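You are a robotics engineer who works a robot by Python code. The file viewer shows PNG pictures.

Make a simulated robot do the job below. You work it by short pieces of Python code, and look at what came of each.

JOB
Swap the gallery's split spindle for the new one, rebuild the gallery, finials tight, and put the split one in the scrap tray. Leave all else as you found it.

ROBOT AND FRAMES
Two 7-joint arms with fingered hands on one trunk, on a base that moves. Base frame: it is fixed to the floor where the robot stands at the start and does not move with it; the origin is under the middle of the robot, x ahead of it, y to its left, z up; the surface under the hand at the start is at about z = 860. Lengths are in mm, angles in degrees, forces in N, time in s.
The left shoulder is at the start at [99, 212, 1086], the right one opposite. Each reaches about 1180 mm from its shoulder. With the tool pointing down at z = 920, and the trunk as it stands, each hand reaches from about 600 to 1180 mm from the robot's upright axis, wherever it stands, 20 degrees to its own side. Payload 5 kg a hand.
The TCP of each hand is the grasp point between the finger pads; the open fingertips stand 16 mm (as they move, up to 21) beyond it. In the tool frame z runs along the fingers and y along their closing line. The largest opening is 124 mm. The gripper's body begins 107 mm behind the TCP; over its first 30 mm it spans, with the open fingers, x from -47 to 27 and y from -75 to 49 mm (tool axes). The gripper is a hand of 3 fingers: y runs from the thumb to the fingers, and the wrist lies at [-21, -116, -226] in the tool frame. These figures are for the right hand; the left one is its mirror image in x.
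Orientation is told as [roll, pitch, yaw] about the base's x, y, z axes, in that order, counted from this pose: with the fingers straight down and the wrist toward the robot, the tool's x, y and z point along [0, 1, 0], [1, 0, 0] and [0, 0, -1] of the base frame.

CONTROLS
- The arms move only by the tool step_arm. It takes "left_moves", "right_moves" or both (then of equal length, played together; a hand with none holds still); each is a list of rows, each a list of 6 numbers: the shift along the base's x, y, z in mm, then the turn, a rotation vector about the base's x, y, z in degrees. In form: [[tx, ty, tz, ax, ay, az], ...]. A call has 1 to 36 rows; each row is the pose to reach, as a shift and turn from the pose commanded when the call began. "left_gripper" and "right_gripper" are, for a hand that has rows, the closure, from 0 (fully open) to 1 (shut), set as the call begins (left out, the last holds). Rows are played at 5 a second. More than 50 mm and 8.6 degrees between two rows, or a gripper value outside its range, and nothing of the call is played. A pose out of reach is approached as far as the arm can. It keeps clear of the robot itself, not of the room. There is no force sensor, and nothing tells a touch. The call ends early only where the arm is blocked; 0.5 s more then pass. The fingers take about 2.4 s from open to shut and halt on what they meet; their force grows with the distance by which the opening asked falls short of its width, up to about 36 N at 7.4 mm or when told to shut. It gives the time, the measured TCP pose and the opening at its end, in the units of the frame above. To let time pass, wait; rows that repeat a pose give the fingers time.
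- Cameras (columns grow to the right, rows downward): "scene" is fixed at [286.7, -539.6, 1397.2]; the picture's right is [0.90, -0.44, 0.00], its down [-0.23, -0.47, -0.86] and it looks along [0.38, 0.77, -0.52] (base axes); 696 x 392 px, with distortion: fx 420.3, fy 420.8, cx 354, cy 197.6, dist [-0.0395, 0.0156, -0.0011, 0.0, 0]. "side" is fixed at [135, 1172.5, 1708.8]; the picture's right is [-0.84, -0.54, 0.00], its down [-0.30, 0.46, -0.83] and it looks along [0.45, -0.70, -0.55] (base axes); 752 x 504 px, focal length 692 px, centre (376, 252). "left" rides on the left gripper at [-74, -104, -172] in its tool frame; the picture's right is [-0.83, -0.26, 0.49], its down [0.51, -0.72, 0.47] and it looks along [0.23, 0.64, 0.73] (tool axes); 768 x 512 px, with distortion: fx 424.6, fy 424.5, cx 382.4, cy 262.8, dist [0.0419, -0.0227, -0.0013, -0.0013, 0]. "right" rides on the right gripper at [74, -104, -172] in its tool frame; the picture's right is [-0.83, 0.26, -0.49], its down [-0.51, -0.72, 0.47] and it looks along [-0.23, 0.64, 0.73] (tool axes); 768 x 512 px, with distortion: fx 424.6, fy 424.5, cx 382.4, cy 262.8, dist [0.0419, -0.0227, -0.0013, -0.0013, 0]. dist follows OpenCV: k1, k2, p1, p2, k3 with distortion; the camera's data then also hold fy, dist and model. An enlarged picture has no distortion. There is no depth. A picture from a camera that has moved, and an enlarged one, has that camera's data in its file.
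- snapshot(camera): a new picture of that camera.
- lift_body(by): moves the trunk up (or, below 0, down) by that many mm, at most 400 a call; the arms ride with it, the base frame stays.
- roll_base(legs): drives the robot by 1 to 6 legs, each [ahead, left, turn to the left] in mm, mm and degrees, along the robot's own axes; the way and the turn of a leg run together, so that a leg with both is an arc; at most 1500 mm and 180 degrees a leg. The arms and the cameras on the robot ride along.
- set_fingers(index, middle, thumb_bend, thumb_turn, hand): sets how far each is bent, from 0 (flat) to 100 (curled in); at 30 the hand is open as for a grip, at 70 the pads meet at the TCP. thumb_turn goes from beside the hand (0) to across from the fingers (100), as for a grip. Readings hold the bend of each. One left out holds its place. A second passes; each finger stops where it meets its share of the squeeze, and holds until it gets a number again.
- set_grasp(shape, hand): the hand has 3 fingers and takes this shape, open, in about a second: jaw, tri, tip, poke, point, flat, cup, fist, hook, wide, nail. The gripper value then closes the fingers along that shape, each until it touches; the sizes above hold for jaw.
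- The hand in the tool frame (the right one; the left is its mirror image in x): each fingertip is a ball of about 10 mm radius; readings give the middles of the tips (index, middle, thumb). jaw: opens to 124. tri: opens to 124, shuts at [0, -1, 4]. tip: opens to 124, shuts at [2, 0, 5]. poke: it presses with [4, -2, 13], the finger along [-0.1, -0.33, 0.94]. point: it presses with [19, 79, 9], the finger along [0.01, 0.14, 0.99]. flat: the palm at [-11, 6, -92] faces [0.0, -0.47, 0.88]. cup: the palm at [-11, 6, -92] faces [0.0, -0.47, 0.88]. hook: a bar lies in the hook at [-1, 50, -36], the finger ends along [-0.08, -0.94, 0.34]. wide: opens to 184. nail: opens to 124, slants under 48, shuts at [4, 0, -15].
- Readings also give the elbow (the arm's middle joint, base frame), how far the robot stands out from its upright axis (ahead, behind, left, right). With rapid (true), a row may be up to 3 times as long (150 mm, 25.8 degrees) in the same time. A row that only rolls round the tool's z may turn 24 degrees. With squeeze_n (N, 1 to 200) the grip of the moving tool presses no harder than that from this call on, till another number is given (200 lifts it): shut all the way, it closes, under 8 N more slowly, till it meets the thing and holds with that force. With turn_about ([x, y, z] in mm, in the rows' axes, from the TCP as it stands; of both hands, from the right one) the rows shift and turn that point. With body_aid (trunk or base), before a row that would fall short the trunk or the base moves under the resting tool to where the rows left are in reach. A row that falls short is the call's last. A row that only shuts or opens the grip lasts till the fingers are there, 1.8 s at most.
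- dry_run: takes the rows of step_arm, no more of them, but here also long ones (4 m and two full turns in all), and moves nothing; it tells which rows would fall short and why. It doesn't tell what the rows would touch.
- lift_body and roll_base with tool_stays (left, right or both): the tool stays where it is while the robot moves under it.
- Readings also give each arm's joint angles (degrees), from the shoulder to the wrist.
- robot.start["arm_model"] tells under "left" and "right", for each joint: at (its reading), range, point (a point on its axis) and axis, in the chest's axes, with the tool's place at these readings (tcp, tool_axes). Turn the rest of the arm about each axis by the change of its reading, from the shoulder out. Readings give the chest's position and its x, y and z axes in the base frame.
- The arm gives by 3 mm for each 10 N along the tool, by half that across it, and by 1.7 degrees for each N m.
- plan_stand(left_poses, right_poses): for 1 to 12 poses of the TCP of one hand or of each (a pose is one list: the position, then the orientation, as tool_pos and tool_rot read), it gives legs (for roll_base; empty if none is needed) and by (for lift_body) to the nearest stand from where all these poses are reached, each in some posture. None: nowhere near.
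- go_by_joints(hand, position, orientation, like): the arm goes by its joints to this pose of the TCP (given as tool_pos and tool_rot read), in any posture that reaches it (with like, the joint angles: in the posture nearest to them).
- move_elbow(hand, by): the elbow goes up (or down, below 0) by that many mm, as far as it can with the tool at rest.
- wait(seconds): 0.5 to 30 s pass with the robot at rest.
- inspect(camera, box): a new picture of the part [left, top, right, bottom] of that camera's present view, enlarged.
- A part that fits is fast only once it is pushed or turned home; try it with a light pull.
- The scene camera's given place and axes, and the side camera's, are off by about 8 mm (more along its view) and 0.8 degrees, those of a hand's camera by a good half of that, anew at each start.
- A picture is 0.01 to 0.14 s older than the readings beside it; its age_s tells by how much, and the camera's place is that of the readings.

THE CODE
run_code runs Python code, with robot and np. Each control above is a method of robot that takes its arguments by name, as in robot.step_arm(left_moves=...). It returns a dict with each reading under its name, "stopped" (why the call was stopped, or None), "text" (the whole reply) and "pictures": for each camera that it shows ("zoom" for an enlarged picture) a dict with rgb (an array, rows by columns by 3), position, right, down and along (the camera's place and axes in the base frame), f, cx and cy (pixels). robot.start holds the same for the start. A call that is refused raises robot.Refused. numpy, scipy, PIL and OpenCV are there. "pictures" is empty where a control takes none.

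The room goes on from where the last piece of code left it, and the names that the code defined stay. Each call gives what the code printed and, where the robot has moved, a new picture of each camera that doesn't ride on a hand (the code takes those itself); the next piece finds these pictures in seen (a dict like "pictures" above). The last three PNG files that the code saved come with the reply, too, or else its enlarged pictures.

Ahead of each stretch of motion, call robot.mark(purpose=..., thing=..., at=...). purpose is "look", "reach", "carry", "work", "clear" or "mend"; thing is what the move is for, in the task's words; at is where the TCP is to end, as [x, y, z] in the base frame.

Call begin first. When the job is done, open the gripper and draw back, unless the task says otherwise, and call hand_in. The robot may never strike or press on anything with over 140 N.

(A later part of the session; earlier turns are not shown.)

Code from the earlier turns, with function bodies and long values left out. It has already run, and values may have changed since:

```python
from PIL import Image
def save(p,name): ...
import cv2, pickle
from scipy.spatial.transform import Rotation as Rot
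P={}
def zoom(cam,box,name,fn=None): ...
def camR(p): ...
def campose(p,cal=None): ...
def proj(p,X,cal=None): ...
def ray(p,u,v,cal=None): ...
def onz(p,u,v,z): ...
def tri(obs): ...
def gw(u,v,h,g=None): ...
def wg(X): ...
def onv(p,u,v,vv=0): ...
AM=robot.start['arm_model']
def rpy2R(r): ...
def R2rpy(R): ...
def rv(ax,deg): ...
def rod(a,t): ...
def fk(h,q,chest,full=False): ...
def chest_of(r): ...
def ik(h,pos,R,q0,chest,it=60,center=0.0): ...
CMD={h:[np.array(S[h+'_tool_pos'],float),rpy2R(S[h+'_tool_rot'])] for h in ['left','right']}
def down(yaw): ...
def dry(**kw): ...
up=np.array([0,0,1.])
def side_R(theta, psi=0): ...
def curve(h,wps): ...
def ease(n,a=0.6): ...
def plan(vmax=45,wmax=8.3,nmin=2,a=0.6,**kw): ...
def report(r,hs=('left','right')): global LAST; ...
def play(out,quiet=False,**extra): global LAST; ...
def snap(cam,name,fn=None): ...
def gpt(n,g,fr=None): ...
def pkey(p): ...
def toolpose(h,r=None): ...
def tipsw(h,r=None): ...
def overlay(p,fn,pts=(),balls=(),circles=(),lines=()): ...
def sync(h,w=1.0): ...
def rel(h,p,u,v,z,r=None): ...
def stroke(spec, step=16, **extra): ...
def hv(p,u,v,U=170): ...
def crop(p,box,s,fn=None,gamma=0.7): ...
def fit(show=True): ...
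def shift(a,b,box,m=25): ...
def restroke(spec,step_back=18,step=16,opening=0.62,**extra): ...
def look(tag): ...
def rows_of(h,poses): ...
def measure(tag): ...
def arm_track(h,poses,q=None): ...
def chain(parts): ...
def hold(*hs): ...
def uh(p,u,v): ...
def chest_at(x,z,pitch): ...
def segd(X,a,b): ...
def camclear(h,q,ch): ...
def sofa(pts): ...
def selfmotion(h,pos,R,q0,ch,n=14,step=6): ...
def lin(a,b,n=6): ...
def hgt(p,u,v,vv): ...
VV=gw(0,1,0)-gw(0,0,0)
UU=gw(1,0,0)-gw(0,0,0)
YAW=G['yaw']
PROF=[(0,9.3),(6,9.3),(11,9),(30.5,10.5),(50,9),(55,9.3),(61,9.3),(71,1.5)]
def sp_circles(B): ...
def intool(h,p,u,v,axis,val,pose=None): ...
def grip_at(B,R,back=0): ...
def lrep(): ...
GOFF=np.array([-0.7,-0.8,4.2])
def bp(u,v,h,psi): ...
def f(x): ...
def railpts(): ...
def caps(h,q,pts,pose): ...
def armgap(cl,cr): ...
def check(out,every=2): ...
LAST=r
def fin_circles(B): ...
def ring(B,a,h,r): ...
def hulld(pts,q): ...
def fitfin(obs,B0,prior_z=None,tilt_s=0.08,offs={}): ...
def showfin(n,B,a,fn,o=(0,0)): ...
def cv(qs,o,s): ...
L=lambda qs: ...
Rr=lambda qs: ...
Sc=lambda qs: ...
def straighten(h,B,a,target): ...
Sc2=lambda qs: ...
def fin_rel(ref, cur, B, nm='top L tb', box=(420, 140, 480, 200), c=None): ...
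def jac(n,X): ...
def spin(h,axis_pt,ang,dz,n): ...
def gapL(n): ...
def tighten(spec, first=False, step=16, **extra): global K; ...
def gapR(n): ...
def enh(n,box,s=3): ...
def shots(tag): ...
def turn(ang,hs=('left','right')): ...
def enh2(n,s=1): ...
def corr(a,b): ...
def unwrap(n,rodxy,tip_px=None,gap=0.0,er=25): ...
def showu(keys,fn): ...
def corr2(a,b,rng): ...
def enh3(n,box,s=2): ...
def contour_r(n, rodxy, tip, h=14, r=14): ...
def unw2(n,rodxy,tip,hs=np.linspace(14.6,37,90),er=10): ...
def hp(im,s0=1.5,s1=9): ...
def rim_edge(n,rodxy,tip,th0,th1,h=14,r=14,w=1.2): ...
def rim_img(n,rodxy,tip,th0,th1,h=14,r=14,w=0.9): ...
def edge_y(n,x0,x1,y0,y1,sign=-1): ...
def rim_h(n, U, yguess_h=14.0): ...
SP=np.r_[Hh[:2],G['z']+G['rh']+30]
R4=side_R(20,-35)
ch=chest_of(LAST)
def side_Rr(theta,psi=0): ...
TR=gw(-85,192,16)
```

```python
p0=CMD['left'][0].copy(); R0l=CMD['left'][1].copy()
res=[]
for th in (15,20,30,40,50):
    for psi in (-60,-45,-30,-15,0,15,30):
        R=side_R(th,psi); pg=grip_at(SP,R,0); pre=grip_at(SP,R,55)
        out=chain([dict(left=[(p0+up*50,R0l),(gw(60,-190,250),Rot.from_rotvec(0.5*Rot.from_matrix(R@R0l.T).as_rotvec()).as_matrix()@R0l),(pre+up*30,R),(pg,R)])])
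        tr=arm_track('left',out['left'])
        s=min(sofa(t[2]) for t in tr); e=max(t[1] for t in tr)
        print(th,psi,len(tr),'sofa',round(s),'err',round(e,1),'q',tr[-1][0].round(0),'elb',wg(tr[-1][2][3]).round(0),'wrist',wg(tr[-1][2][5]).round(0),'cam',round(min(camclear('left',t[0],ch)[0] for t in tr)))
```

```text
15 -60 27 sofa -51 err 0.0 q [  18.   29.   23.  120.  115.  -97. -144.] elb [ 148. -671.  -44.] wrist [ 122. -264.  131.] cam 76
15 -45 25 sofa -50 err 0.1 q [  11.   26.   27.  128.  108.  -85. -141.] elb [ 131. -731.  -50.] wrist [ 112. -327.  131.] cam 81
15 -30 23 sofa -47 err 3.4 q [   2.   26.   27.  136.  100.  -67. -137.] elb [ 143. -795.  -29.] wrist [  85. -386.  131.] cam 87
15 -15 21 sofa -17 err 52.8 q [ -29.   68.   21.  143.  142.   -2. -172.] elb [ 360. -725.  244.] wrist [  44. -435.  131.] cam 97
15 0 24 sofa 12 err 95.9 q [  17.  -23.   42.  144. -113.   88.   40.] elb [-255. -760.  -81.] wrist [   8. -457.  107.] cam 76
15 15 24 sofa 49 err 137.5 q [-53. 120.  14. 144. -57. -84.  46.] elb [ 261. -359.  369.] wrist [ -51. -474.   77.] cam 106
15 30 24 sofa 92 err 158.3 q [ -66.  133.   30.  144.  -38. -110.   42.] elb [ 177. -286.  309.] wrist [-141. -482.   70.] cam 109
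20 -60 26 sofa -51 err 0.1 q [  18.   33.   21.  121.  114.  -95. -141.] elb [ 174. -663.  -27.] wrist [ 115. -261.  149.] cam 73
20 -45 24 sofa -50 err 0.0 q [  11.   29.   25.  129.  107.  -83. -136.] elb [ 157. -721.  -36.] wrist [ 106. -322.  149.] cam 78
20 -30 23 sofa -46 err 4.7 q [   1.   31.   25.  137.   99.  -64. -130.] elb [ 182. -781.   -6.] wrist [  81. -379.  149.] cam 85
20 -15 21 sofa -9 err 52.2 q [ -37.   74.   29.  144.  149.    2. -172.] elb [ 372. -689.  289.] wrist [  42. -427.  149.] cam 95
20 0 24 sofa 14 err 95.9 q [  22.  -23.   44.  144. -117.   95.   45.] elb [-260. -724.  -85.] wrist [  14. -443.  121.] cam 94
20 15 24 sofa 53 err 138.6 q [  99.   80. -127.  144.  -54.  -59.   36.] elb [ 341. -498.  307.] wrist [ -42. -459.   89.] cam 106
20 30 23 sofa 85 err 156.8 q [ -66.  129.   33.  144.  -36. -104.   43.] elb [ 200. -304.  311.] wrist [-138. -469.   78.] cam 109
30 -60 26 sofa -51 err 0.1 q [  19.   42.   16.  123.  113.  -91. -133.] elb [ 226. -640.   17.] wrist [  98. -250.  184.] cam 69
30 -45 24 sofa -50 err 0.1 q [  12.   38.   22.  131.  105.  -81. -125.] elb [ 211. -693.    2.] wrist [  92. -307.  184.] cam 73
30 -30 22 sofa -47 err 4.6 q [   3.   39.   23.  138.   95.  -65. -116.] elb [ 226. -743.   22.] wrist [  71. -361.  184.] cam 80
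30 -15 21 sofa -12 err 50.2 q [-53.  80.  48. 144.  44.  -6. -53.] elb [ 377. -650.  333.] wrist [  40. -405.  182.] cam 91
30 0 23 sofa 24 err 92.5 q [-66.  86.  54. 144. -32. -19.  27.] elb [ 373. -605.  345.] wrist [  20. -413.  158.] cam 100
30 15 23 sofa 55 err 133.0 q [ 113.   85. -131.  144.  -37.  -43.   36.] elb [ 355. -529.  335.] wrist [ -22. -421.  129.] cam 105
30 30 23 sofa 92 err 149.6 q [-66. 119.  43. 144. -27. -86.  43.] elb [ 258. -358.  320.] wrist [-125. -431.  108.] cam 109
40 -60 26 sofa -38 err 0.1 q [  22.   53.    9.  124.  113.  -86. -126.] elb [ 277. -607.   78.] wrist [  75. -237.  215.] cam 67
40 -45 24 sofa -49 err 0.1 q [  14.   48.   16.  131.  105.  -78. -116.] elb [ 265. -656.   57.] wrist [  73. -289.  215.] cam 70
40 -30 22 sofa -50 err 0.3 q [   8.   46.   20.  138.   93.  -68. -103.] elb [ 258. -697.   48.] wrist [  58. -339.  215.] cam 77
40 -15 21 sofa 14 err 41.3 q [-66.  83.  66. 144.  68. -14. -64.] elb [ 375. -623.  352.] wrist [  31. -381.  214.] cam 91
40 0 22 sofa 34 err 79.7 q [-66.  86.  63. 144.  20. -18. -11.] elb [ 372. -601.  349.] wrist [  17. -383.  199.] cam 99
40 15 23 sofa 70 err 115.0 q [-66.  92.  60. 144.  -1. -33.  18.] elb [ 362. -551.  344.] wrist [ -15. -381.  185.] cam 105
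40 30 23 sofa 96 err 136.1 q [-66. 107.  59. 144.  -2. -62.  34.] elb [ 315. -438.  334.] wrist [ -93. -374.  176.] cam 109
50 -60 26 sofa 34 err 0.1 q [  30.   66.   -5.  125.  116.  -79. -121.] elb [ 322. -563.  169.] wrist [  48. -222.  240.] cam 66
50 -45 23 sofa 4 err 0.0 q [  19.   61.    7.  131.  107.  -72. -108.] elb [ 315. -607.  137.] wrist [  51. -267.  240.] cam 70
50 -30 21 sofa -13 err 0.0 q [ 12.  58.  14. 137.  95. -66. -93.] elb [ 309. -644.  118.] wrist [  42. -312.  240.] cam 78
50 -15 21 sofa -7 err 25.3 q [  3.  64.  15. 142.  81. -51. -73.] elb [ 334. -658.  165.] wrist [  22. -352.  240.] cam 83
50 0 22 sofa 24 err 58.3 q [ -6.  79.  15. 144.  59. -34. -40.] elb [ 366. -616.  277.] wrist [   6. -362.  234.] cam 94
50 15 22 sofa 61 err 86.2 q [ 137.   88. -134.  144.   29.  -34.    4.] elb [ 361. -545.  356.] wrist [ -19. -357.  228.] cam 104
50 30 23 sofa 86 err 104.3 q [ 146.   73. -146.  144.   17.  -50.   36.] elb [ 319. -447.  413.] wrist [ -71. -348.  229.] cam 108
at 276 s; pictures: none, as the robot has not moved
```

```python
def manifold(h,p,R,seeds,step=6,n=80):
    sols=[]
    lo,hi=np.array(AM[h]['range']).T
    for q0 in seeds:
        q,e=ik(h,p,R,q0,ch,it=120)
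        if e>0.5: continue
        for sgn in (1,-1):
            qq=q.copy(); prev=None
            for k in range(n):
                pp,Rt,pts,axs=fk(h,qq,ch,True); sols.append((qq.copy(),pts))
                J=np.vstack([np.cross(axs,pp-pts).T/300,axs.T]); nv=np.linalg.svd(J)[2][-1]
                if prev is None: nv=nv*sgn
                elif nv@prev<0: nv=-nv
                prev=nv; q2=qq+step*nv
                if (q2<lo).any() or (q2>hi).any(): break
                qq,e=ik(h,p,R,q2,ch)
                if e>0.5: break
        break
    return sols
for th in (20,30,40):
    for psi in (-60,-45,-35):
        R=side_R(th,psi); S=manifold('left',grip_at(SP,R),R,[[12,40,20,131,105,-80,-125]])
        S.sort(key=lambda s:s[1][3][2])
        print('theta',th,'psi',psi,len(S))
        for q,pts in S[::max(1,len(S)//9)]:
            if wg(pts[3])[2]>60: print('    ',q.round(0),'elb',wg(pts[3]).round(0),'sofa',round(sofa(pts)),'cam',round(camclear('left',q,ch)[0]))
```

```text
theta 20 psi -60 19
     [  12.   49.   14.  121.  123.  -79. -149.] elb [ 271. -666.   63.] sofa -47 cam 108
     [   9.   56.   12.  121.  128.  -73. -154.] elb [ 304. -659.  109.] sofa -21 cam 110
     [   7.   63.    9.  121.  134.  -67. -159.] elb [ 329. -648.  156.] sofa 18 cam 110
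     [   4.   70.    7.  121.  139.  -62. -165.] elb [ 348. -634.  203.] sofa 46 cam 110
     [   2.   76.    6.  121.  146.  -58. -171.] elb [ 360. -616.  248.] sofa 74 cam 110
theta 20 psi -45 25
     [   2.   47.   20.  129.  117.  -64. -143.] elb [ 270. -725.   66.] sofa -44 cam 109
     [  -2.   54.   19.  129.  122.  -58. -148.] elb [ 302. -717.  110.] sofa -19 cam 110
     [  -6.   60.   19.  129.  127.  -52. -153.] elb [ 328. -705.  155.] sofa 17 cam 110
     [ -10.   66.   19.  129.  133.  -47. -158.] elb [ 347. -690.  197.] sofa 42 cam 110
     [ -15.   71.   20.  129.  140.  -43. -164.] elb [ 360. -675.  235.] sofa 66 cam 110
     [ -21.   75.   23.  129.  146.  -40. -170.] elb [ 368. -659.  267.] sofa 84 cam 110
theta 20 psi -35 29
     [  -8.   53.   22.  134.  116.  -46. -142.] elb [ 305. -747.  122.] sofa -8 cam 110
     [ -15.   62.   22.  134.  125.  -38. -150.] elb [ 340. -726.  184.] sofa 37 cam 110
     [ -22.   68.   25.  134.  135.  -31. -159.] elb [ 359. -703.  235.] sofa 67 cam 110
     [ -30.   73.   29.  134.  145.  -28. -168.] elb [ 370. -682.  275.] sofa 89 cam 110
theta 30 psi -60 54
     [  12.   62.    9.  123.  125.  -72. -144.] elb [ 322. -630.  144.] sofa 10 cam 108
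     [   7.   82.    1.  123.  142.  -56. -160.] elb [ 365. -588.  290.] sofa 114 cam 110
     [  23.   89.  -20.  123.  151.  -52. -169.] elb [ 365. -564.  345.] sofa 138 cam 110
     [  48.   90.  -45.  123.  151.  -51. -169.] elb [ 365. -563.  348.] sofa 139 cam 110
     [  74.   90.  -71.  123.  151.  -51. -169.] elb [ 365. -563.  349.] sofa 140 cam 110
     [  99.   90.  -96.  123.  151.  -51. -169.] elb [ 365. -563.  349.] sofa 140 cam 110
     [ 125.   90. -122.  123.  151.  -51. -169.] elb [ 365. -562.  350.] sofa 140 cam 110
theta 30 psi -45 33
     [   6.   50.   19.  131.  111.  -68. -130.] elb [ 279. -693.   75.] sofa -43 cam 104
     [   0.   60.   18.  131.  118.  -58. -135.] elb [ 325. -682.  146.] sofa 11 cam 109
     [  -7.   69.   19.  131.  126.  -49. -142.] elb [ 354. -663.  215.] sofa 67 cam 110
     [ -16.   76.   23.  131.  134.  -43. -149.] elb [ 368. -643.  271.] sofa 103 cam 110
     [ -28.   81.   32.  131.  140.  -39. -155.] elb [ 372. -627.  307.] sofa 122 cam 110
     [ -40.   83.   43.  131.  145.  -37. -159.] elb [ 374. -617.  328.] sofa 132 cam 110
     [ -53.   84.   55.  131.  148.  -36. -162.] elb [ 374. -611.  342.] sofa 137 cam 110
theta 30 psi -35 35
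     [  -0.   50.   21.  135.  105.  -57. -123.] elb [ 288. -723.   90.] sofa -33 cam 106
     [  -7.   60.   21.  135.  111.  -46. -127.] elb [ 331. -708.  161.] sofa 25 cam 109
     [ -15.   69.   24.  135.  119.  -37. -133.] elb [ 357. -686.  226.] sofa 74 cam 110
     [ -25.   75.   30.  135.  127.  -31. -140.] elb [ 370. -666.  275.] sofa 105 cam 110
     [ -36.   79.   39.  135.  134.  -28. -147.] elb [ 374. -650.  308.] sofa 124 cam 110
     [ -48.   81.   49.  135.  140.  -25. -152.] elb [ 376. -639.  330.] sofa 134 cam 110
     [ -61.   82.   60.  135.  145.  -24. -157.] elb [ 376. -630.  346.] sofa 141 cam 110
theta 40 psi -60 49
     [  20.   60.    5.  124.  117.  -79. -130.] elb [ 309. -603.  128.] sofa -4 cam 99
     [  20.   77.   -5.  124.  129.  -63. -140.] elb [ 355. -578.  253.] sofa 104 cam 109
     [  35.   86.  -24.  124.  137.  -57. -148.] elb [ 362. -559.  317.] sofa 146 cam 110
     [  55.   87.  -46.  124.  139.  -55. -150.] elb [ 362. -553.  333.] sofa 155 cam 110
     [  76.   88.  -68.  124.  140.  -54. -151.] elb [ 362. -550.  341.] sofa 159 cam 110
     [  97.   88.  -89.  124.  141.  -54. -151.] elb [ 361. -549.  347.] sofa 162 cam 110
     [ 118.   88. -110.  124.  142.  -53. -152.] elb [ 361. -546.  352.] sofa 164 cam 110
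     [ 139.   87. -132.  124.  143.  -53. -153.] elb [ 360. -544.  359.] sofa 168 cam 110
theta 40 psi -45 34
     [  11.   56.   15.  131.  109.  -69. -118.] elb [ 304. -652.  110.] sofa -20 cam 98
     [   5.   67.   13.  131.  115.  -58. -123.] elb [ 342. -640.  186.] sofa 49 cam 105
     [  -2.   76.   15.  131.  122.  -49. -129.] elb [ 363. -621.  257.] sofa 106 cam 109
     [ -13.   82.   23.  131.  129.  -44. -135.] elb [ 370. -606.  305.] sofa 137 cam 110
     [ -26.   85.   34.  131.  132.  -41. -138.] elb [ 371. -597.  327.] sofa 150 cam 110
     [ -39.   86.   46.  131.  134.  -40. -139.] elb [ 371. -593.  339.] sofa 156 cam 110
     [ -52.   87.   58.  131.  135.  -39. -141.] elb [ 371. -590.  347.] sofa 160 cam 110
     [ -65.   87.   71.  131.  136.  -39. -142.] elb [ 370. -587.  352.] sofa 163 cam 110
theta 40 psi -35 33
     [   8.   51.   18.  136.   99.  -67. -109.] elb [ 281. -683.   76.] sofa -42 cam 94
     [   2.   61.   18.  136.  104.  -55. -111.] elb [ 328. -673.  152.] sofa 16 cam 103
     [  -7.   71.   20.  136.  110.  -45. -115.] elb [ 357. -655.  225.] sofa 84 cam 108
     [ -17.   77.   27.  136.  116.  -38. -120.] elb [ 369. -637.  280.] sofa 121 cam 110
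     [ -30.   81.   37.  136.  121.  -34. -124.] elb [ 373. -625.  313.] sofa 142 cam 110
     [ -42.   83.   48.  136.  124.  -31. -127.] elb [ 374. -617.  332.] sofa 153 cam 110
     [ -55.   84.   60.  136.  127.  -30. -129.] elb [ 374. -611.  345.] sofa 160 cam 110
at 276 s; pictures: none, as the robot has not moved
```

```python
R5=side_R(28,-45); PRE=grip_at(SP,R5,60)
qa,e=ik('left',p0+up*55,R0l,LAST['left_joint angles'],ch); print(qa.round(0),e)
qb,e=ik('left',PRE,R5,[-12,72,22,135,128,-42,-143],ch); print(qb.round(0),e)
JP=[]
for t in np.linspace(0,1,16):
    q=qa+(qb-qa)*t; p,R,pts,axs=fk('left',q,ch,True); JP.append((p,R))
    print(round(t,2),wg(p).round(0),'z',(R[:,2]@np.array([UU,VV,up]).T).round(2),'elb',wg(pts[3]).round(0),'wr',wg(pts[5]).round(0),'cam',wg(p+R@[-74,-104,-172]).round(0),'sofa',round(sofa(pts)))
out=chain([dict(left=JP+[(grip_at(SP,R5),R5)])])
check(out,3)
```

```text
[  1. 100.  32.  96. 100. -56.  -1.] 0.022618408369683072
[ -21.   62.   37.  133.  129.  -56. -145.] 0.00022755364616060727
0.0 [169.  -0. 245.] z [-0.  0. -1.] elb [ 349. -526.  439.] wr [ 231. -100.  471.] cam [ 138. -124.  417.] sofa 302
0.07 [156. -20. 215.] z [ 0.03  0.   -1.  ] elb [ 354. -533.  420.] wr [ 227. -110.  442.] cam [ 140. -148.  386.] sofa 283
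0.13 [143. -40. 187.] z [ 0.05  0.02 -1.  ] elb [ 359. -542.  400.] wr [ 222. -121.  415.] cam [ 144. -171.  356.] sofa 263
0.2 [129. -60. 161.] z [ 0.06  0.05 -1.  ] elb [ 362. -551.  382.] wr [ 217. -133.  389.] cam [ 148. -193.  328.] sofa 245
0.27 [114. -81. 139.] z [ 0.05  0.09 -0.99] elb [ 365. -562.  363.] wr [ 211. -146.  365.] cam [ 153. -215.  301.] sofa 226
0.33 [  99. -101.  119.] z [ 0.03  0.14 -0.99] elb [ 367. -573.  345.] wr [ 206. -161.  342.] cam [ 157. -234.  276.] sofa 207
0.4 [  83. -121.  102.] z [ 0.    0.2  -0.98] elb [ 369. -586.  328.] wr [ 199. -177.  321.] cam [ 162. -253.  251.] sofa 187
0.47 [  66. -141.   87.] z [-0.04  0.26 -0.97] elb [ 370. -600.  312.] wr [ 193. -194.  301.] cam [ 165. -269.  227.] sofa 169
0.53 [  48. -160.   76.] z [-0.1   0.32 -0.94] elb [ 369. -614.  296.] wr [ 186. -211.  284.] cam [ 166. -284.  204.] sofa 152
0.6 [  30. -180.   67.] z [-0.16  0.38 -0.91] elb [ 369. -629.  281.] wr [ 179. -229.  268.] cam [ 166. -298.  183.] sofa 136
0.67 [  11. -199.   62.] z [-0.24  0.44 -0.87] elb [ 367. -645.  267.] wr [ 171. -248.  253.] cam [ 164. -310.  162.] sofa 121
0.73 [  -8. -219.   59.] z [-0.32  0.49 -0.81] elb [ 365. -662.  253.] wr [ 164. -268.  240.] cam [ 160. -321.  144.] sofa 107
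0.8 [ -27. -238.   60.] z [-0.4   0.53 -0.75] elb [ 362. -680.  241.] wr [ 156. -287.  229.] cam [ 154. -330.  128.] sofa 95
0.87 [ -46. -257.   64.] z [-0.48  0.57 -0.67] elb [ 358. -698.  230.] wr [ 148. -307.  220.] cam [ 145. -339.  115.] sofa 85
0.93 [ -65. -277.   71.] z [-0.56  0.6  -0.57] elb [ 353. -716.  219.] wr [ 140. -328.  212.] cam [ 134. -347.  104.] sofa 75
1.0 [ -83. -296.   81.] z [-0.62  0.62 -0.47] elb [ 348. -735.  210.] wr [ 132. -348.  206.] cam [ 122. -355.   96.] sofa 68
 0 | l [169.  -0. 216.] q[ -1.  99.  31.  97.  99. -54.  -1.] e0 elb[ 351. -527.  431.] cam110 sofa294 gap 155
 3 | l [162. -11. 229.] q[  0.  98.  32.  97. 101. -56.  -8.] e0 elb[ 352. -529.  430.] cam110 sofa293 gap 162
 6 | l [134. -53. 171.] q[ -1.  93.  31. 102. 105. -56. -26.] e0 elb[ 361. -548.  389.] cam107 sofa252 gap 145
 9 | l [  97. -103.  117.] q[ -3.  87.  30. 109. 109. -57. -50.] e0 elb[ 367. -575.  340.] cam100 sofa202 gap 147
12 | l [  50. -158.   77.] q[ -3.  78.  29. 116. 112. -59. -75.] e0 elb[ 366. -614.  276.] cam93 sofa138 gap 174
15 | l [  -1. -212.   60.] q[ -3.  67.  29. 123. 114. -63. -99.] e0 elb[ 350. -662.  203.] cam93 sofa66 gap 202
18 | l [ -48. -259.   65.] q[  -4.   57.   30.  129.  116.  -67. -119.] e0 elb[ 321. -710.  140.] cam99 sofa6 gap 219
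21 | l [ -83. -296.   81.] q[  -5.   49.   32.  133.  118.  -70. -134.] e0 elb[ 289. -748.   97.] cam105 sofa-27 gap 236
24 | l [-121. -259.   53.] q[   4.   52.   19.  130.  114.  -64. -134.] e0 elb[ 292. -698.   92.] cam107 sofa-32 gap 205
24 | l [-121. -259.   53.] q[   4.   52.   19.  130.  114.  -64. -134.] e0 elb[ 292. -698.   92.] cam107 sofa-32 gap 205
at 276 s; pictures: none, as the robot has not moved
```

```python
import time
def sl(Ra,Rb,f): return Rot.from_rotvec(f*Rot.from_matrix(Rb@Ra.T).as_rotvec()).as_matrix()@Ra
t0=time.time(); best=[]
for th,psi in ((30,-45),(30,-60),(35,-55),(40,-60)):
    R=side_R(th,psi); pg=grip_at(SP,R,0); pre=grip_at(SP,R,55)
    for (w,f) in [((120,-110,260),0.0),((120,-110,260),0.5),((120,-110,260),1.0),((0,-120,270),0.0),((0,-120,270),0.5),((0,-120,270),1.0),((-60,-200,200),0.2),((-60,-200,200),0.6),((-60,-200,260),1.0),((-80,-260,160),0.3)]:
        out=chain([dict(left=[(p0+up*50,R0l),(gw(*w),sl(R0l,R,f)),(pre+up*15,R),(pg,R)])])
        tr=arm_track('left',out['left'])
        s=min(sofa(t[2]) for t in tr); e=max(t[1] for t in tr)
        print(th,psi,w,f,len(tr),'sofa',round(s),'err',round(e,1),'q',tr[-1][0].round(0),'elb',wg(tr[-1][2][3]).round(0),'cam',round(min(camclear('left',t[0],ch)[0] for t in tr)))
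print(time.time()-t0)
```

```text
30 -45 (120, -110, 260) 0.0 27 sofa -50 err 0.0 q [  14.   34.   23.  131.  103.  -85. -124.] elb [ 186. -690.  -19.] cam 69
30 -45 (120, -110, 260) 0.5 25 sofa -49 err 0.0 q [  11.   41.   21.  131.  106.  -77. -126.] elb [ 231. -695.   20.] cam 77
30 -45 (120, -110, 260) 1.0 35 sofa -34 err 0.0 q [   5.   52.   18.  131.  112.  -66. -131.] elb [ 291. -692.   90.] cam 93
30 -45 (0, -120, 270) 0.0 33 sofa -48 err 0.1 q [  11.   41.   21.  131.  106.  -78. -126.] elb [ 229. -695.   18.] cam 81
30 -45 (0, -120, 270) 0.5 24 sofa -50 err 0.0 q [   8.   46.   20.  131.  109.  -72. -128.] elb [ 259. -695.   50.] cam 88
30 -45 (0, -120, 270) 1.0 32 sofa -11 err 0.1 q [   2.   57.   18.  131.  115.  -61. -133.] elb [ 311. -687.  121.] cam 98
30 -45 (-60, -200, 200) 0.2 36 sofa -31 err 6.2 q [   5.   53.   18.  131.  113.  -65. -131.] elb [ 294. -691.   94.] cam 96
30 -45 (-60, -200, 200) 0.6 24 sofa -47 err 0.1 q [   7.   48.   19.  131.  110.  -70. -129.] elb [ 270. -694.   63.] cam 92
30 -45 (-60, -200, 260) 1.0 29 sofa -41 err 0.0 q [   6.   50.   19.  131.  111.  -68. -130.] elb [ 282. -693.   78.] cam 95
30 -45 (-80, -260, 160) 0.3 38 sofa 63 err 29.6 q [ -49.   84.   51.  131.  147.  -36. -161.] elb [ 374. -613.  338.] cam 109
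30 -60 (120, -110, 260) 0.0 29 sofa -51 err 0.0 q [  22.   36.   18.  123.  110.  -97. -131.] elb [ 186. -635.  -17.] cam 61
30 -60 (120, -110, 260) 0.5 26 sofa -50 err 0.0 q [  17.   47.   14.  123.  116.  -86. -136.] elb [ 254. -641.   45.] cam 75
30 -60 (120, -110, 260) 1.0 35 sofa 53 err 0.0 q [  10.   69.    6.  123.  130.  -65. -149.] elb [ 344. -618.  196.] cam 94
30 -60 (0, -120, 270) 0.0 34 sofa -51 err 0.1 q [  19.   42.   16.  123.  113.  -91. -133.] elb [ 227. -640.   17.] cam 74
30 -60 (0, -120, 270) 0.5 26 sofa -41 err 0.0 q [  16.   52.   12.  123.  118.  -81. -138.] elb [ 280. -639.   76.] cam 88
30 -60 (0, -120, 270) 1.0 33 sofa 79 err 0.0 q [   8.   76.    4.  123.  136.  -60. -155.] elb [ 358. -604.  246.] cam 97
30 -60 (-60, -200, 200) 0.2 37 sofa -47 err 0.0 q [  16.   50.   13.  123.  117.  -83. -137.] elb [ 269. -640.   63.] cam 87
30 -60 (-60, -200, 200) 0.6 26 sofa -44 err 0.1 q [  16.   51.   12.  123.  118.  -82. -138.] elb [ 276. -640.   71.] cam 89
30 -60 (-60, -200, 260) 1.0 31 sofa 11 err 0.0 q [  12.   62.    8.  123.  125.  -72. -144.] elb [ 323. -630.  146.] cam 96
30 -60 (-80, -260, 160) 0.3 39 sofa -10 err 19.5 q [  13.   59.   10.  123.  123.  -75. -142.] elb [ 310. -634.  122.] cam 97
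35 -55 (120, -110, 260) 0.0 28 sofa -51 err 0.0 q [  20.   40.   17.  126.  107.  -92. -125.] elb [ 210. -639.    2.] cam 62
35 -55 (120, -110, 260) 0.5 25 sofa -45 err 0.0 q [  16.   51.   14.  126.  113.  -80. -129.] elb [ 274. -642.   68.] cam 74
35 -55 (120, -110, 260) 1.0 35 sofa 59 err 0.0 q [   8.   71.    8.  126.  127.  -61. -141.] elb [ 350. -618.  214.] cam 92
35 -55 (0, -120, 270) 0.0 33 sofa -50 err 0.0 q [  18.   46.   15.  126.  110.  -85. -127.] elb [ 249. -642.   39.] cam 74
35 -55 (0, -120, 270) 0.5 25 sofa -25 err 0.0 q [  14.   56.   12.  126.  116.  -75. -131.] elb [ 299. -639.  103.] cam 86
35 -55 (0, -120, 270) 1.0 32 sofa 83 err 0.1 q [   4.   78.    8.  126.  132.  -56. -146.] elb [ 362. -605.  261.] cam 96
35 -55 (-60, -200, 200) 0.2 37 sofa -35 err 0.0 q [  15.   54.   13.  126.  115.  -78. -130.] elb [ 288. -641.   87.] cam 86
35 -55 (-60, -200, 200) 0.6 25 sofa -29 err 0.0 q [  14.   55.   12.  126.  115.  -76. -131.] elb [ 295. -640.   98.] cam 88
35 -55 (-60, -200, 260) 1.0 30 sofa 32 err 0.0 q [  10.   66.    9.  126.  122.  -66. -137.] elb [ 335. -628.  172.] cam 95
35 -55 (-80, -260, 160) 0.3 38 sofa -17 err 18.5 q [  13.   57.   12.  126.  117.  -74. -132.] elb [ 305. -638.  113.] cam 91
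40 -60 (120, -110, 260) 0.0 29 sofa -48 err 0.0 q [  24.   45.   12.  124.  109.  -94. -123.] elb [ 233. -607.   28.] cam 58
40 -60 (120, -110, 260) 0.5 25 sofa -6 err 0.0 q [  20.   60.    6.  124.  117.  -79. -130.] elb [ 308. -603.  125.] cam 73
40 -60 (120, -110, 260) 1.0 35 sofa 136 err 0.0 q [ -10.   97.   14.  124.  149.  -50. -159.] elb [ 355. -529.  396.] cam 90
40 -60 (0, -120, 270) 0.0 34 sofa -42 err 0.1 q [  22.   51.    9.  124.  112.  -87. -126.] elb [ 269. -607.   68.] cam 71
40 -60 (0, -120, 270) 0.5 25 sofa 38 err 0.0 q [  19.   67.    2.  124.  121.  -72. -133.] elb [ 332. -596.  175.] cam 87
40 -60 (0, -120, 270) 1.0 32 sofa 147 err 0.0 q [ -15.   95.   19.  124.  147.  -51. -157.] elb [ 357. -534.  383.] cam 94
40 -60 (-60, -200, 200) 0.2 37 sofa -15 err 0.0 q [  21.   58.    6.  124.  116.  -81. -129.] elb [ 301. -605.  114.] cam 82
40 -60 (-60, -200, 200) 0.6 25 sofa 11 err 0.0 q [  20.   63.    4.  124.  119.  -76. -131.] elb [ 319. -601.  146.] cam 87
40 -60 (-60, -200, 260) 1.0 31 sofa 123 err 0.1 q [  -7.   99.   10.  124.  151.  -49. -161.] elb [ 352. -523.  410.] cam 94
40 -60 (-80, -260, 160) 0.3 39 sofa -21 err 11.8 q [  21.   57.    7.  124.  116.  -82. -128.] elb [ 297. -605.  106.] cam 83
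13.845955610275269
at 276 s; pictures: none, as the robot has not moved
```

```python
GAL=[(gw(u,v,h),0) for u in np.arange(-200,201,20) for v in (-25,0,25) for h in (165,)]+[(gw(s*169.5,0,190),17) for s in (1,-1)]
def galclear(h,q,pts,pose):
    best=(1e9,None)
    for k,(a,b,r) in enumerate(caps(h,q,pts,pose)):
        for X,rr in GAL:
            d=segd(X,a,b)[0]-r-rr
            if d<best[0]: best=(d,k)
    return round(best[0]),best[1]
def check2(out,h='left',every=2,q=None):
    tr=arm_track(h,out[h],q)
    for i in list(range(0,len(tr),every))+[len(tr)-1]:
        q_,e,pts=tr[i]; p,R=out[h][i]; s=-1 if h=='left' else 1
        print(f'{i:2d}',wg(p).round(0),'q',q_.round(0),f'e{e:.0f}','elb',wg(pts[3]).round(0),'wr',wg(pts[5]).round(0),'cam',wg(p+R@[74*s,-104,-172]).round(0),'camclr',round(camclear(h,q_,ch)[0]),'sofa',round(sofa(pts)),'gal',galclear(h,q_,pts,out[h][i]))
    return tr
R5=side_R(30,-58); PRE=grip_at(SP,R5,60)+up*8
outA=chain([dict(left=[(p0+up*55,R0l)])])
outB=chain([dict(left=[(p0+up*55,R0l)]),dict(left=[(gw(20,-130,265),sl(R0l,R5,0.92)),(PRE+up*40-R5[:,2]*15,R5),(PRE,R5)]),dict(left=[(grip_at(SP,R5),R5)])])
trB=check2(outB,every=3)
keep=[CMD['left'][0].copy(),CMD['left'][1].copy()]
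CMD['left']=[grip_at(SP,R5),R5]
for th,psi in ((110,90),(115,75),(115,60)):
    RT=side_R(th,psi); BT=gw(-85,192,17); print(th,psi)
    o=chain([dict(left=[(grip_at(SP,R5)+up*30,R5),(gw(-110,-170,230),sl(R5,RT,0.35)),(gw(-95,0,265),sl(R5,RT,0.75)),(grip_at(BT,RT)+up*150,RT),(grip_at(BT,RT),RT)])])
    check2(o,every=4,q=trB[-1][0])
CMD['left']=keep
```

```text
0 [169.  -0. 218.] q [ -1.  99.  31.  96.  99. -54.  -1.] e0 elb [ 351. -527.  431.] wr [ 231. -100.  443.] cam [ 138. -124.  390.] camclr 110 sofa 294 gal (-24, 4)
 3 [167.  -1. 248.] q [  1.  98.  33.  97. 101. -55.  -8.] e0 elb [ 353. -533.  426.] wr [ 237. -108.  468.] cam [ 146. -136.  413.] camclr 110 sofa 289 gal (6, 4)
 6 [160.  -5. 253.] q [  2.  94.  35.  98. 105. -53. -23.] e0 elb [ 360. -547.  399.] wr [ 249. -123.  460.] cam [ 166. -161.  399.] camclr 109 sofa 262 gal (12, 4)
 9 [145. -15. 258.] q [  2.  90.  36.  99. 114. -52. -46.] e0 elb [ 365. -563.  368.] wr [ 263. -139.  446.] cam [ 192. -187.  377.] camclr 104 sofa 231 gal (21, 4)
12 [120. -34. 262.] q [  4.  86.  36. 100. 127. -54. -73.] e0 elb [ 368. -575.  341.] wr [ 273. -151.  428.] cam [ 220. -203.  347.] camclr 98 sofa 204 gal (38, 4)
15 [ 87. -63. 264.] q [   6.   84.   33.  101.  139.  -60. -100.] e0 elb [ 367. -580.  325.] wr [ 274. -156.  410.] cam [ 239. -204.  317.] camclr 96 sofa 188 gal (66, 4)
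18 [ 50. -99. 265.] q [   9.   84.   29.  102.  148.  -69. -124.] e0 elb [ 367. -577.  325.] wr [ 259. -154.  398.] cam [ 242. -189.  295.] camclr 101 sofa 189 gal (86, 4)
21 [  12. -142.  262.] q [  10.   84.   27.  106.  151.  -76. -139.] e0 elb [ 367. -576.  325.] wr [ 230. -160.  393.] cam [ 221. -180.  285.] camclr 105 sofa 188 gal (112, 4)
24 [ -33. -240.  208.] q [   4.   68.   35.  122.  138.  -79. -133.] e0 elb [ 350. -638.  206.] wr [ 185. -249.  338.] cam [ 179. -263.  230.] camclr 101 sofa 69 gal (176, 4)
27 [ -63. -292.  143.] q [  -1.   61.   34.  128.  132.  -79. -137.] e0 elb [ 332. -682.  161.] wr [ 154. -292.  274.] cam [ 149. -303.  165.] camclr 103 sofa 25 gal (218, 2)
30 [ -76. -286.   91.] q [   0.   60.   26.  126.  128.  -76. -142.] e0 elb [ 328. -681.  152.] wr [ 142. -286.  222.] cam [ 137. -296.  113.] camclr 106 sofa 17 gal (197, 2)
32 [-120. -258.   53.] q [  10.   63.   10.  124.  125.  -69. -144.] e0 elb [ 327. -636.  154.] wr [  98. -258.  184.] cam [  93. -269.   75.] camclr 109 sofa 18 gal (164, 2)
110 90
 0 [-120. -258.   67.] q [  10.   64.   11.  125.  126.  -69. -143.] e0 elb [ 330. -633.  159.] wr [  98. -258.  199.] cam [  93. -269.   89.] camclr 108 sofa 23 gal (165, 2)
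 4 [-119. -253.  125.] q [   8.   66.   19.  128.  130.  -64. -129.] e0 elb [ 338. -636.  178.] wr [ 102. -268.  249.] cam [  91. -291.  142.] camclr 105 sofa 41 gal (184, 4)
 8 [-116. -220.  189.] q [   6.   70.   25.  130.  132.  -53. -107.] e0 elb [ 351. -625.  215.] wr [ 105. -268.  306.] cam [  78. -309.  207.] camclr 104 sofa 78 gal (154, 4)
12 [-110. -165.  232.] q [  3.  79.  29. 128. 129. -37. -79.] e0 elb [ 366. -599.  286.] wr [  98. -252.  351.] cam [  48. -306.  269.] camclr 108 sofa 149 gal (117, 4)
16 [-103.  -99.  254.] q [ -3.  91.  34. 125. 111. -24. -34.] e0 elb [ 364. -556.  375.] wr [  76. -219.  389.] cam [   0. -271.  329.] camclr 110 sofa 238 gal (80, 4)
20 [-96. -12. 265.] q [ -3. 108.  30. 116.  94. -21.  15.] e0 elb [ 323. -488.  491.] wr [  49. -146.  425.] cam [ -49. -181.  388.] camclr 110 sofa 347 gal (52, 4)
24 [-86. 136. 225.] q [-21. 127.  35.  91. 109. -22.  28.] e0 elb [ 224. -368.  542.] wr [ 27.   7. 413.] cam [-81.   0. 390.] camclr 110 sofa 392 gal (79, 4)
28 [-83. 193. 147.] q [-32. 135.  36.  78. 116. -25.  35.] e0 elb [ 167. -305.  516.] wr [ 14.  77. 351.] cam [-94.  89. 334.] camclr 110 sofa 379 gal (111, 3)
32 [-83. 193.  56.] q [-39. 136.  35.  77. 115. -17.  36.] e0 elb [ 155. -283.  476.] wr [ 14.  77. 261.] cam [-94.  89. 243.] camclr 110 sofa 328 gal (39, 2)
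34 [-83. 193.  21.] q [-42. 137.  35.  76. 115. -15.  36.] e0 elb [ 150. -275.  458.] wr [ 14.  77. 225.] cam [-94.  89. 208.] camclr 110 sofa 309 gal (9, 2)
115 75
 0 [-120. -258.   67.] q [  10.   64.   11.  125.  126.  -69. -143.] e0 elb [ 330. -633.  159.] wr [  98. -258.  198.] cam [  93. -269.   88.] camclr 108 sofa 23 gal (165, 2)
 4 [-119. -253.  124.] q [   9.   67.   17.  128.  130.  -64. -129.] e0 elb [ 340. -630.  183.] wr [ 100. -264.  252.] cam [  91. -287.  145.] camclr 105 sofa 47 gal (184, 2)
 8 [-115. -219.  189.] q [  10.   73.   22.  128.  134.  -55. -108.] e0 elb [ 355. -608.  233.] wr [ 103. -253.  314.] cam [  82. -297.  216.] camclr 103 sofa 96 gal (152, 4)
12 [-109. -163.  233.] q [ 10.  84.  21. 125. 138. -42. -86.] e0 elb [ 366. -576.  319.] wr [ 101. -224.  363.] cam [  59. -286.  282.] camclr 107 sofa 183 gal (114, 4)
16 [-103.  -94.  255.] q [  7. 100.  19. 119. 145. -28. -64.] e0 elb [ 351. -533.  442.] wr [  90. -177.  400.] cam [  23. -244.  343.] camclr 110 sofa 299 gal (77, 4)
20 [-95.  -4. 265.] q [ -1. 118.  19. 107. 157. -22. -45.] e0 elb [ 288. -465.  554.] wr [ 75. -97. 430.] cam [ -15. -152.  398.] camclr 110 sofa 374 gal (52, 4)
24 [-86. 146. 219.] q [-23. 132.  29.  80. 164. -28. -28.] e0 elb [ 192. -341.  551.] wr [ 65.  57. 404.] cam [-39.  24. 389.] camclr 110 sofa 396 gal (87, 4)
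28 [-83. 193. 142.] q [-35. 137.  32.  69. 164. -31. -17.] e0 elb [ 149. -289.  505.] wr [ 58. 111. 338.] cam [-51.  94. 329.] camclr 110 sofa 369 gal (116, 4)
32 [-83. 193.  54.] q [-44. 137.  37.  67. 164. -27. -21.] e0 elb [ 151. -273.  449.] wr [ 58. 111. 250.] cam [-51.  94. 242.] camclr 110 sofa 309 gal (47, 2)
34 [-83. 193.  21.] q [-48. 136.  40.  65. 164. -26. -23.] e0 elb [ 150. -269.  425.] wr [ 58. 111. 216.] cam [-51.  94. 208.] camclr 110 sofa 287 gal (19, 2)
115 60
 0 [-120. -258.   66.] q [  10.   64.   11.  125.  126.  -69. -143.] e0 elb [ 330. -633.  159.] wr [  98. -258.  198.] cam [  93. -269.   88.] camclr 108 sofa 23 gal (165, 2)
 4 [-119. -252.  126.] q [   9.   68.   17.  128.  130.  -65. -129.] e0 elb [ 342. -625.  190.] wr [  98. -261.  257.] cam [  91. -285.  150.] camclr 105 sofa 53 gal (183, 4)
 8 [-115. -214.  194.] q [  13.   76.   19.  127.  136.  -56. -108.] e0 elb [ 359. -592.  259.] wr [  99. -240.  329.] cam [  83. -287.  231.] camclr 102 sofa 122 gal (148, 4)
12 [-108. -154.  237.] q [ 16.  95.  12. 121. 150. -41. -94.] e0 elb [ 361. -552.  404.] wr [  96. -198.  382.] cam [  63. -266.  302.] camclr 107 sofa 265 gal (108, 4)
16 [-101.  -76.  259.] q [  4. 111.  18. 112. 164. -34. -79.] e0 elb [ 318. -497.  518.] wr [  88. -131.  419.] cam [  31. -207.  365.] camclr 109 sofa 349 gal (68, 4)
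20 [-93.  28. 262.] q [-11. 122.  28.  95. 164. -36. -53.] e0 elb [ 258. -416.  553.] wr [ 80. -27. 440.] cam [ -0. -95. 410.] camclr 109 sofa 389 gal (54, 4)
24 [-84. 176. 200.] q [-36. 135.  42.  63. 164. -46. -36.] e0 elb [ 162. -293.  495.] wr [ 77. 129. 391.] cam [-20.  77. 378.] camclr 108 sofa 379 gal (108, 4)
28 [-83. 194. 119.] q [-45. 138.  45.  57. 164. -46. -33.] e0 elb [ 140. -267.  447.] wr [ 74. 151. 315.] cam [-26. 107. 306.] camclr 109 sofa 337 gal (97, 2)
32 [-83. 194.  36.] q [-54. 138.  49.  54. 164. -43. -37.] e0 elb [ 135. -257.  394.] wr [ 74. 151. 231.] cam [-26. 107. 223.] camclr 109 sofa 284 gal (34, 2)
33 [-83. 194.  21.] q [-56. 138.  50.  53. 164. -43. -38.] e0 elb [ 133. -255.  383.] wr [ 74. 151. 216.] cam [-26. 107. 208.] camclr 109 sofa 274 gal (24, 2)
at 276 s; pictures: none, as the robot has not moved
```

```python
robot.mark(purpose='clear',thing='left finial',at=list(map(float,p0+up*60)))
out=chain([hold('left'),hold('left'),dict(left=[(p0+up*60,R0l)],vmax=22)])
r=play(out,left_gripper=0.55); lrep()
if not r['stopped']:
    r=robot.set_grasp(shape='tip',hand='left'); report(r,('left',))
    snap('left','l_rel','a.png')
```

```text
t 279.8 stopped None
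  left [ 695.5  586.4 1110.1] [0.4, 0.1, -12.1] err [ 0.5 -1.3  0.1] [ 0.41  0.01 -0.1 ] g [167.7   0.2 250.3] open 55.4 
    tips [[-12.4, 37.7, 4.7], [11.7, 37.0, 4.4], [0.2, -38.8, 3.2]] [52.0, 52.0, 52.0, 100.0] 
    q [1.6, 99.9, 31.5, 95.7, 99.9, -56.6, -1.5] elbow [146.5, 677.7, 1300.2]
  left elbow [ 347. -526.  443.] sofa 306 chest [57.0, -1.3, 1234.9]
t 280.7 stopped None
  left [ 695.7  586.8 1109.9] [0.4, 0.1, -12.1] err [ 0.7 -0.9 -0.1] [ 0.41  0.01 -0.1 ] g [168.1   0.4 250.1] open 110.4 
    tips [[-0.3, 70.6, 3.1], [12.6, -4.7, -52.0], [-0.5, -71.1, 1.8]] [30.0, 91.0, 34.0, 98.0] 
    q [1.6, 99.9, 31.5, 95.8, 99.8, -56.6, -1.5] elbow [146.5, 677.7, 1300.2]
at 281 s; pictures: scene, side, a.png
```

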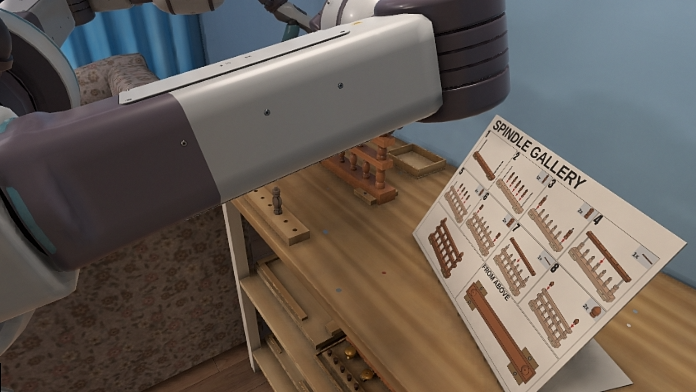

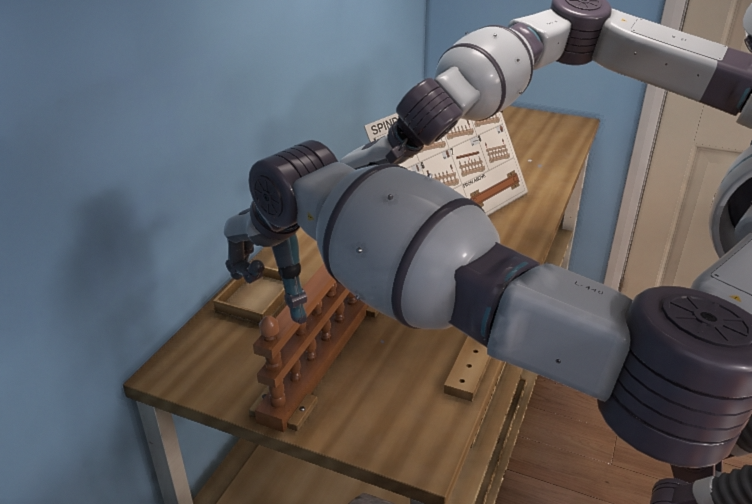

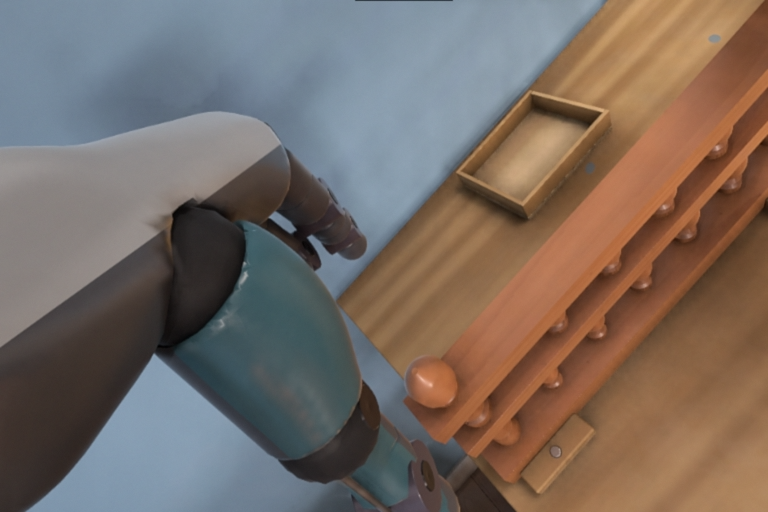

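```python
tc=[gw(-85+a*70,192+b*55,28) for a,b in ((1,1),(1,-1),(-1,-1),(-1,1),(1,1))]
overlay(P['l_rel'],'a.png',pts=[gw(-85,192,3)],lines=[tc])
overlay(seen['side'] if 'cam' in seen['side'] else dict(seen['side'],cam='side'),'b.png',pts=[gw(-85,192,3)],lines=[tc])
outB=chain([dict(left=[(gw(20,-130,268),sl(R0l,R5,0.95)),(PRE+up*40-R5[:,2]*15,R5),(PRE,R5)])])
print(len(outB['left']))
check2(outB,every=3); check(outB,6)
for p,R in outB['left'][:16:2]:
    print([wg(p+R@np.array(t)).round(0) for t in ([0,71,4],[0,-72,2])])
```

```text
29
 0 [168.  -0. 251.] q [  2.  99.  32.  96. 101. -56.  -5.] e0 elb [ 349. -530.  435.] wr [ 234. -104.  474.] cam [ 142. -130.  420.] camclr 110 sofa 298 gal (9, 4)
 3 [164.  -3. 256.] q [  2.  95.  34.  97. 104. -54. -18.] e0 elb [ 356. -543.  410.] wr [ 246. -118.  467.] cam [ 160. -153.  408.] camclr 109 sofa 273 gal (14, 4)
 6 [152. -10. 260.] q [  3.  91.  35.  98. 112. -52. -39.] e0 elb [ 362. -558.  378.] wr [ 261. -134.  454.] cam [ 186. -179.  388.] camclr 106 sofa 241 gal (20, 4)
 9 [131. -26. 264.] q [  4.  87.  36.  99. 124. -53. -66.] e0 elb [ 365. -572.  349.] wr [ 274. -147.  436.] cam [ 216. -198.  359.] camclr 99 sofa 213 gal (33, 4)
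12 [101. -51. 267.] q [  6.  85.  33. 100. 137. -59. -94.] e0 elb [ 366. -578.  331.] wr [ 279. -152.  417.] cam [ 240. -202.  327.] camclr 96 sofa 195 gal (56, 4)
15 [ 64. -85. 268.] q [   8.   85.   29.  101.  148.  -68. -120.] e0 elb [ 365. -576.  331.] wr [ 270. -149.  403.] cam [ 249. -188.  302.] camclr 99 sofa 194 gal (81, 4)
18 [  26. -123.  268.] q [   9.   88.   25.  102.  154.  -76. -142.] e0 elb [ 364. -567.  350.] wr [ 244. -144.  398.] cam [ 235. -164.  290.] camclr 106 sofa 213 gal (102, 4)
21 [ -17. -204.  235.] q [   8.   74.   32.  115.  143.  -79. -136.] e0 elb [ 357. -609.  248.] wr [ 201. -211.  365.] cam [ 195. -225.  256.] camclr 103 sofa 111 gal (149, 4)
24 [ -55. -284.  164.] q [   0.   62.   36.  127.  134.  -80. -136.] e0 elb [ 334. -674.  169.] wr [ 163. -285.  295.] cam [ 157. -297.  186.] camclr 102 sofa 33 gal (213, 4)
27 [ -73. -290.  107.] q [  -1.   60.   29.  127.  129.  -77. -141.] e0 elb [ 327. -684.  154.] wr [ 145. -289.  238.] cam [ 140. -300.  129.] camclr 106 sofa 19 gal (204, 2)
28 [ -76. -286.   91.] q [  -0.   60.   26.  126.  128.  -76. -142.] e0 elb [ 326. -682.  152.] wr [ 142. -286.  222.] cam [ 137. -296.  113.] camclr 106 sofa 17 gal (197, 2)
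 0 | l [168.  -0. 251.] q[  2.  99.  32.  96. 101. -56.  -5.] e0 elb[ 349. -530.  435.] cam110 sofa298 gap 166
 6 | l [152. -10. 260.] q[  3.  91.  35.  98. 112. -52. -39.] e0 elb[ 362. -558.  378.] cam106 sofa241 gap 152
12 | l [101. -51. 267.] q[  6.  85.  33. 100. 137. -59. -94.] e0 elb[ 366. -578.  331.] cam96 sofa195 gap 114
18 | l [  26. -123.  268.] q[   9.   88.   25.  102.  154.  -76. -142.] e0 elb[ 364. -567.  350.] cam106 sofa213 gap 63
24 | l [ -55. -284.  164.] q[   0.   62.   36.  127.  134.  -80. -136.] e0 elb[ 334. -674.  169.] cam102 sofa33 gap 194
28 | l [ -76. -286.   91.] q[  -0.   60.   26.  126.  128.  -76. -142.] e0 elb[ 326. -682.  152.] cam106 sofa17 gap 223
[array([140.,  65., 249.]), array([197., -66., 248.])]
[array([131.,  60., 256.]), array([201., -63., 246.])]
[array([117.,  51., 264.]), array([205., -60., 244.])]
[array([ 99.,  36., 272.]), array([205., -55., 242.])]
[array([ 78.,  14., 280.]), array([200., -51., 241.])]
[array([ 55., -17., 285.]), array([188., -47., 241.])]
[array([ 32., -53., 286.]), array([168., -46., 243.])]
[array([ 11., -94., 284.]), array([141., -48., 247.])]
at 281 s; pictures: a.png, b.png
```

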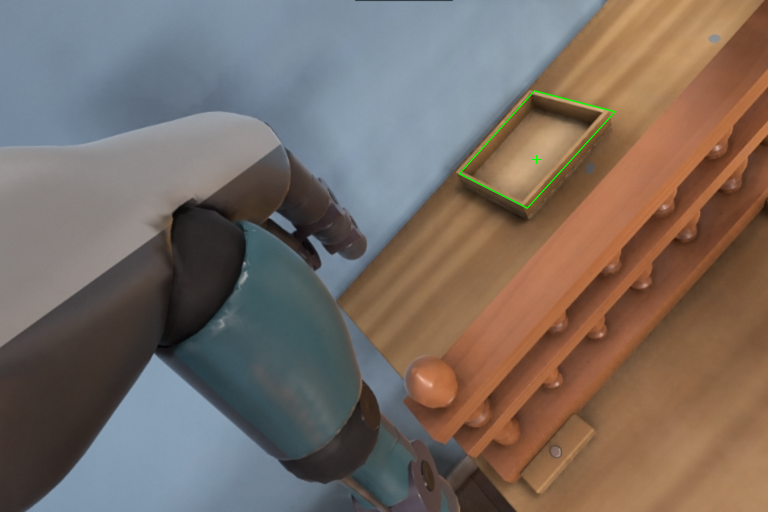

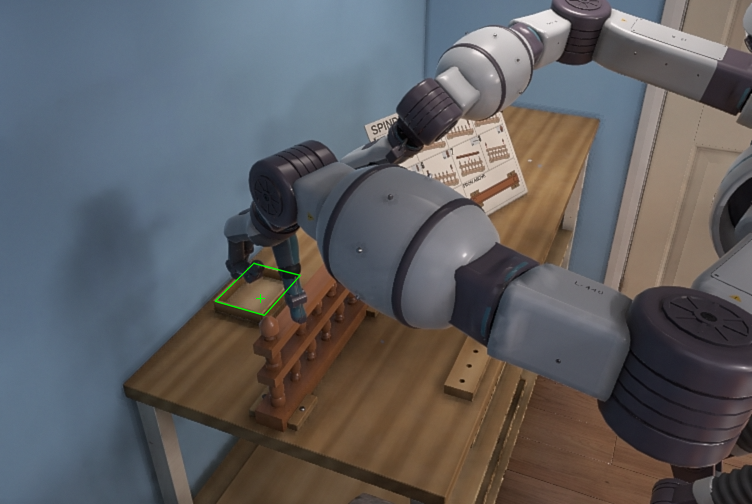

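```python
outB=chain([dict(left=[(gw(35,-135,266),sl(R0l,R5,0.95)),(PRE+up*40-R5[:,2]*15,R5),(PRE,R5)])])
tr=arm_track('left',outB['left']); qr=np.array(LAST['right_joint angles']); cr=caps('right',qr,fk('right',qr,chest_of(LAST),True)[2],CMD['right'])
gap=min(armgap(caps('left',q,pts,ps),cr) for (q,e,pts),ps in zip(tr,outB['left'])); sf=min(sofa(t[2]) for t in tr); print(len(tr),gap,sf)
r=dry(**outB)
if gap>40 and sf>0:
    robot.mark(purpose='reach',thing='split spindle',at=list(map(float,grip_at(SP,R5))))
    r=play(outB,left_gripper=0.66); lrep()
    p=snap('left','l_pre'); overlay(p,'a.png',circles=sp_circles(SP-up*30.5),balls=[(t,10) for t in tipsw('left')])
```

```text
29 75.01844484750202 9.381387635219937
every row is in reach
left fingertips at the last pose, as now bent (base frame): [[400.0, 251.0, 949.0], [427.0, 334.0, 991.0], [507.0, 345.0, 950.0]]
t 289.9 stopped None
  left [453.7 299.7 953. ] [60.0, 0.1, -138.7] err [ 1.34 -0.11  2.47] [ 0.07 -0.08  0.05] g [ -76.4 -284.6   93.2] open 42.6 
    tips [[-0.9, 31.0, 5.3], [13.6, -4.5, -57.3], [-0.2, -32.5, 3.0]] [56.0, 93.0, 57.0, 100.0] 
    q [0.0, 59.6, 26.5, 126.8, 127.5, -76.7, -141.8] elbow [-4.2, 633.6, 1011.0]
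  left elbow [ 327. -681.  150.] sofa 14 chest [60.0, 1.4, 1235.5]
at 290 s; pictures: scene, side, a.png
```

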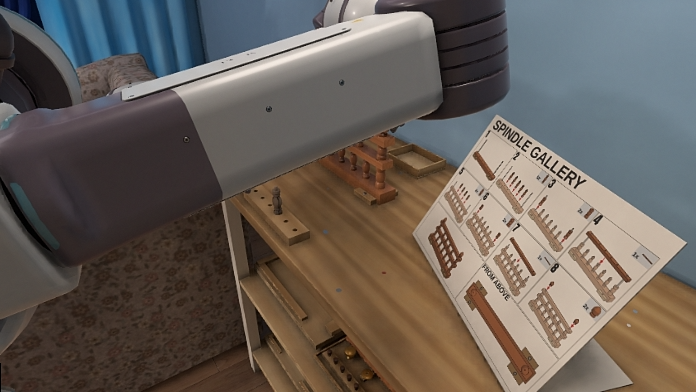

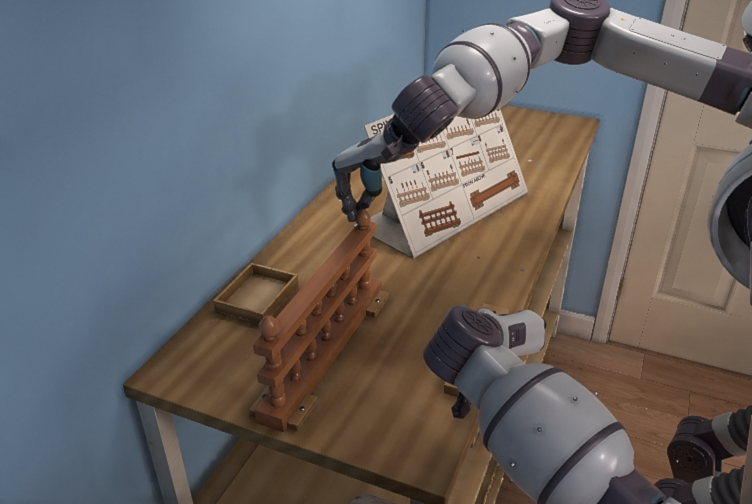

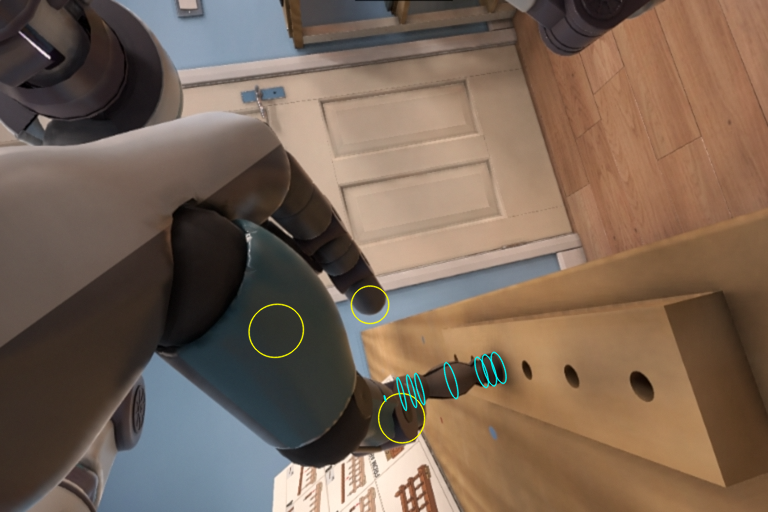

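```python
zoom('side',[330,200,400,250],'dR'); 
print('side now',rim_h('dR',-1),'initial',rim_h('d3',-1))
def crop_same(a,b):
    A=np.asarray(P[a]['rgb']).astype(np.uint8); B=np.asarray(P[b]['rgb']).astype(np.uint8); print(A.shape,B.shape,P[a]['f'],P[b]['f'],P[a]['cx'],P[b]['cx'],P[a]['cy'],P[b]['cy'])
    return A,B
A,B=crop_same('d3','dR')
Image.fromarray(np.hstack([A,cv2.resize(B,(int(B.shape[1]*A.shape[0]/B.shape[0]),A.shape[0]))])).save('a.png')
p=zoom('left',[340,280,540,440],'l_pz'); overlay(p,'b.png',circles=sp_circles(SP-up*30.5),balls=[(t,10) for t in tipsw('left')])
```

```text
side now 13.06 initial 13.2
(504, 752, 3) (504, 752, 3) 6979.0 6979.0 486.9 486.9 524.2 524.2
at 290 s; pictures: a.png, b.png
```

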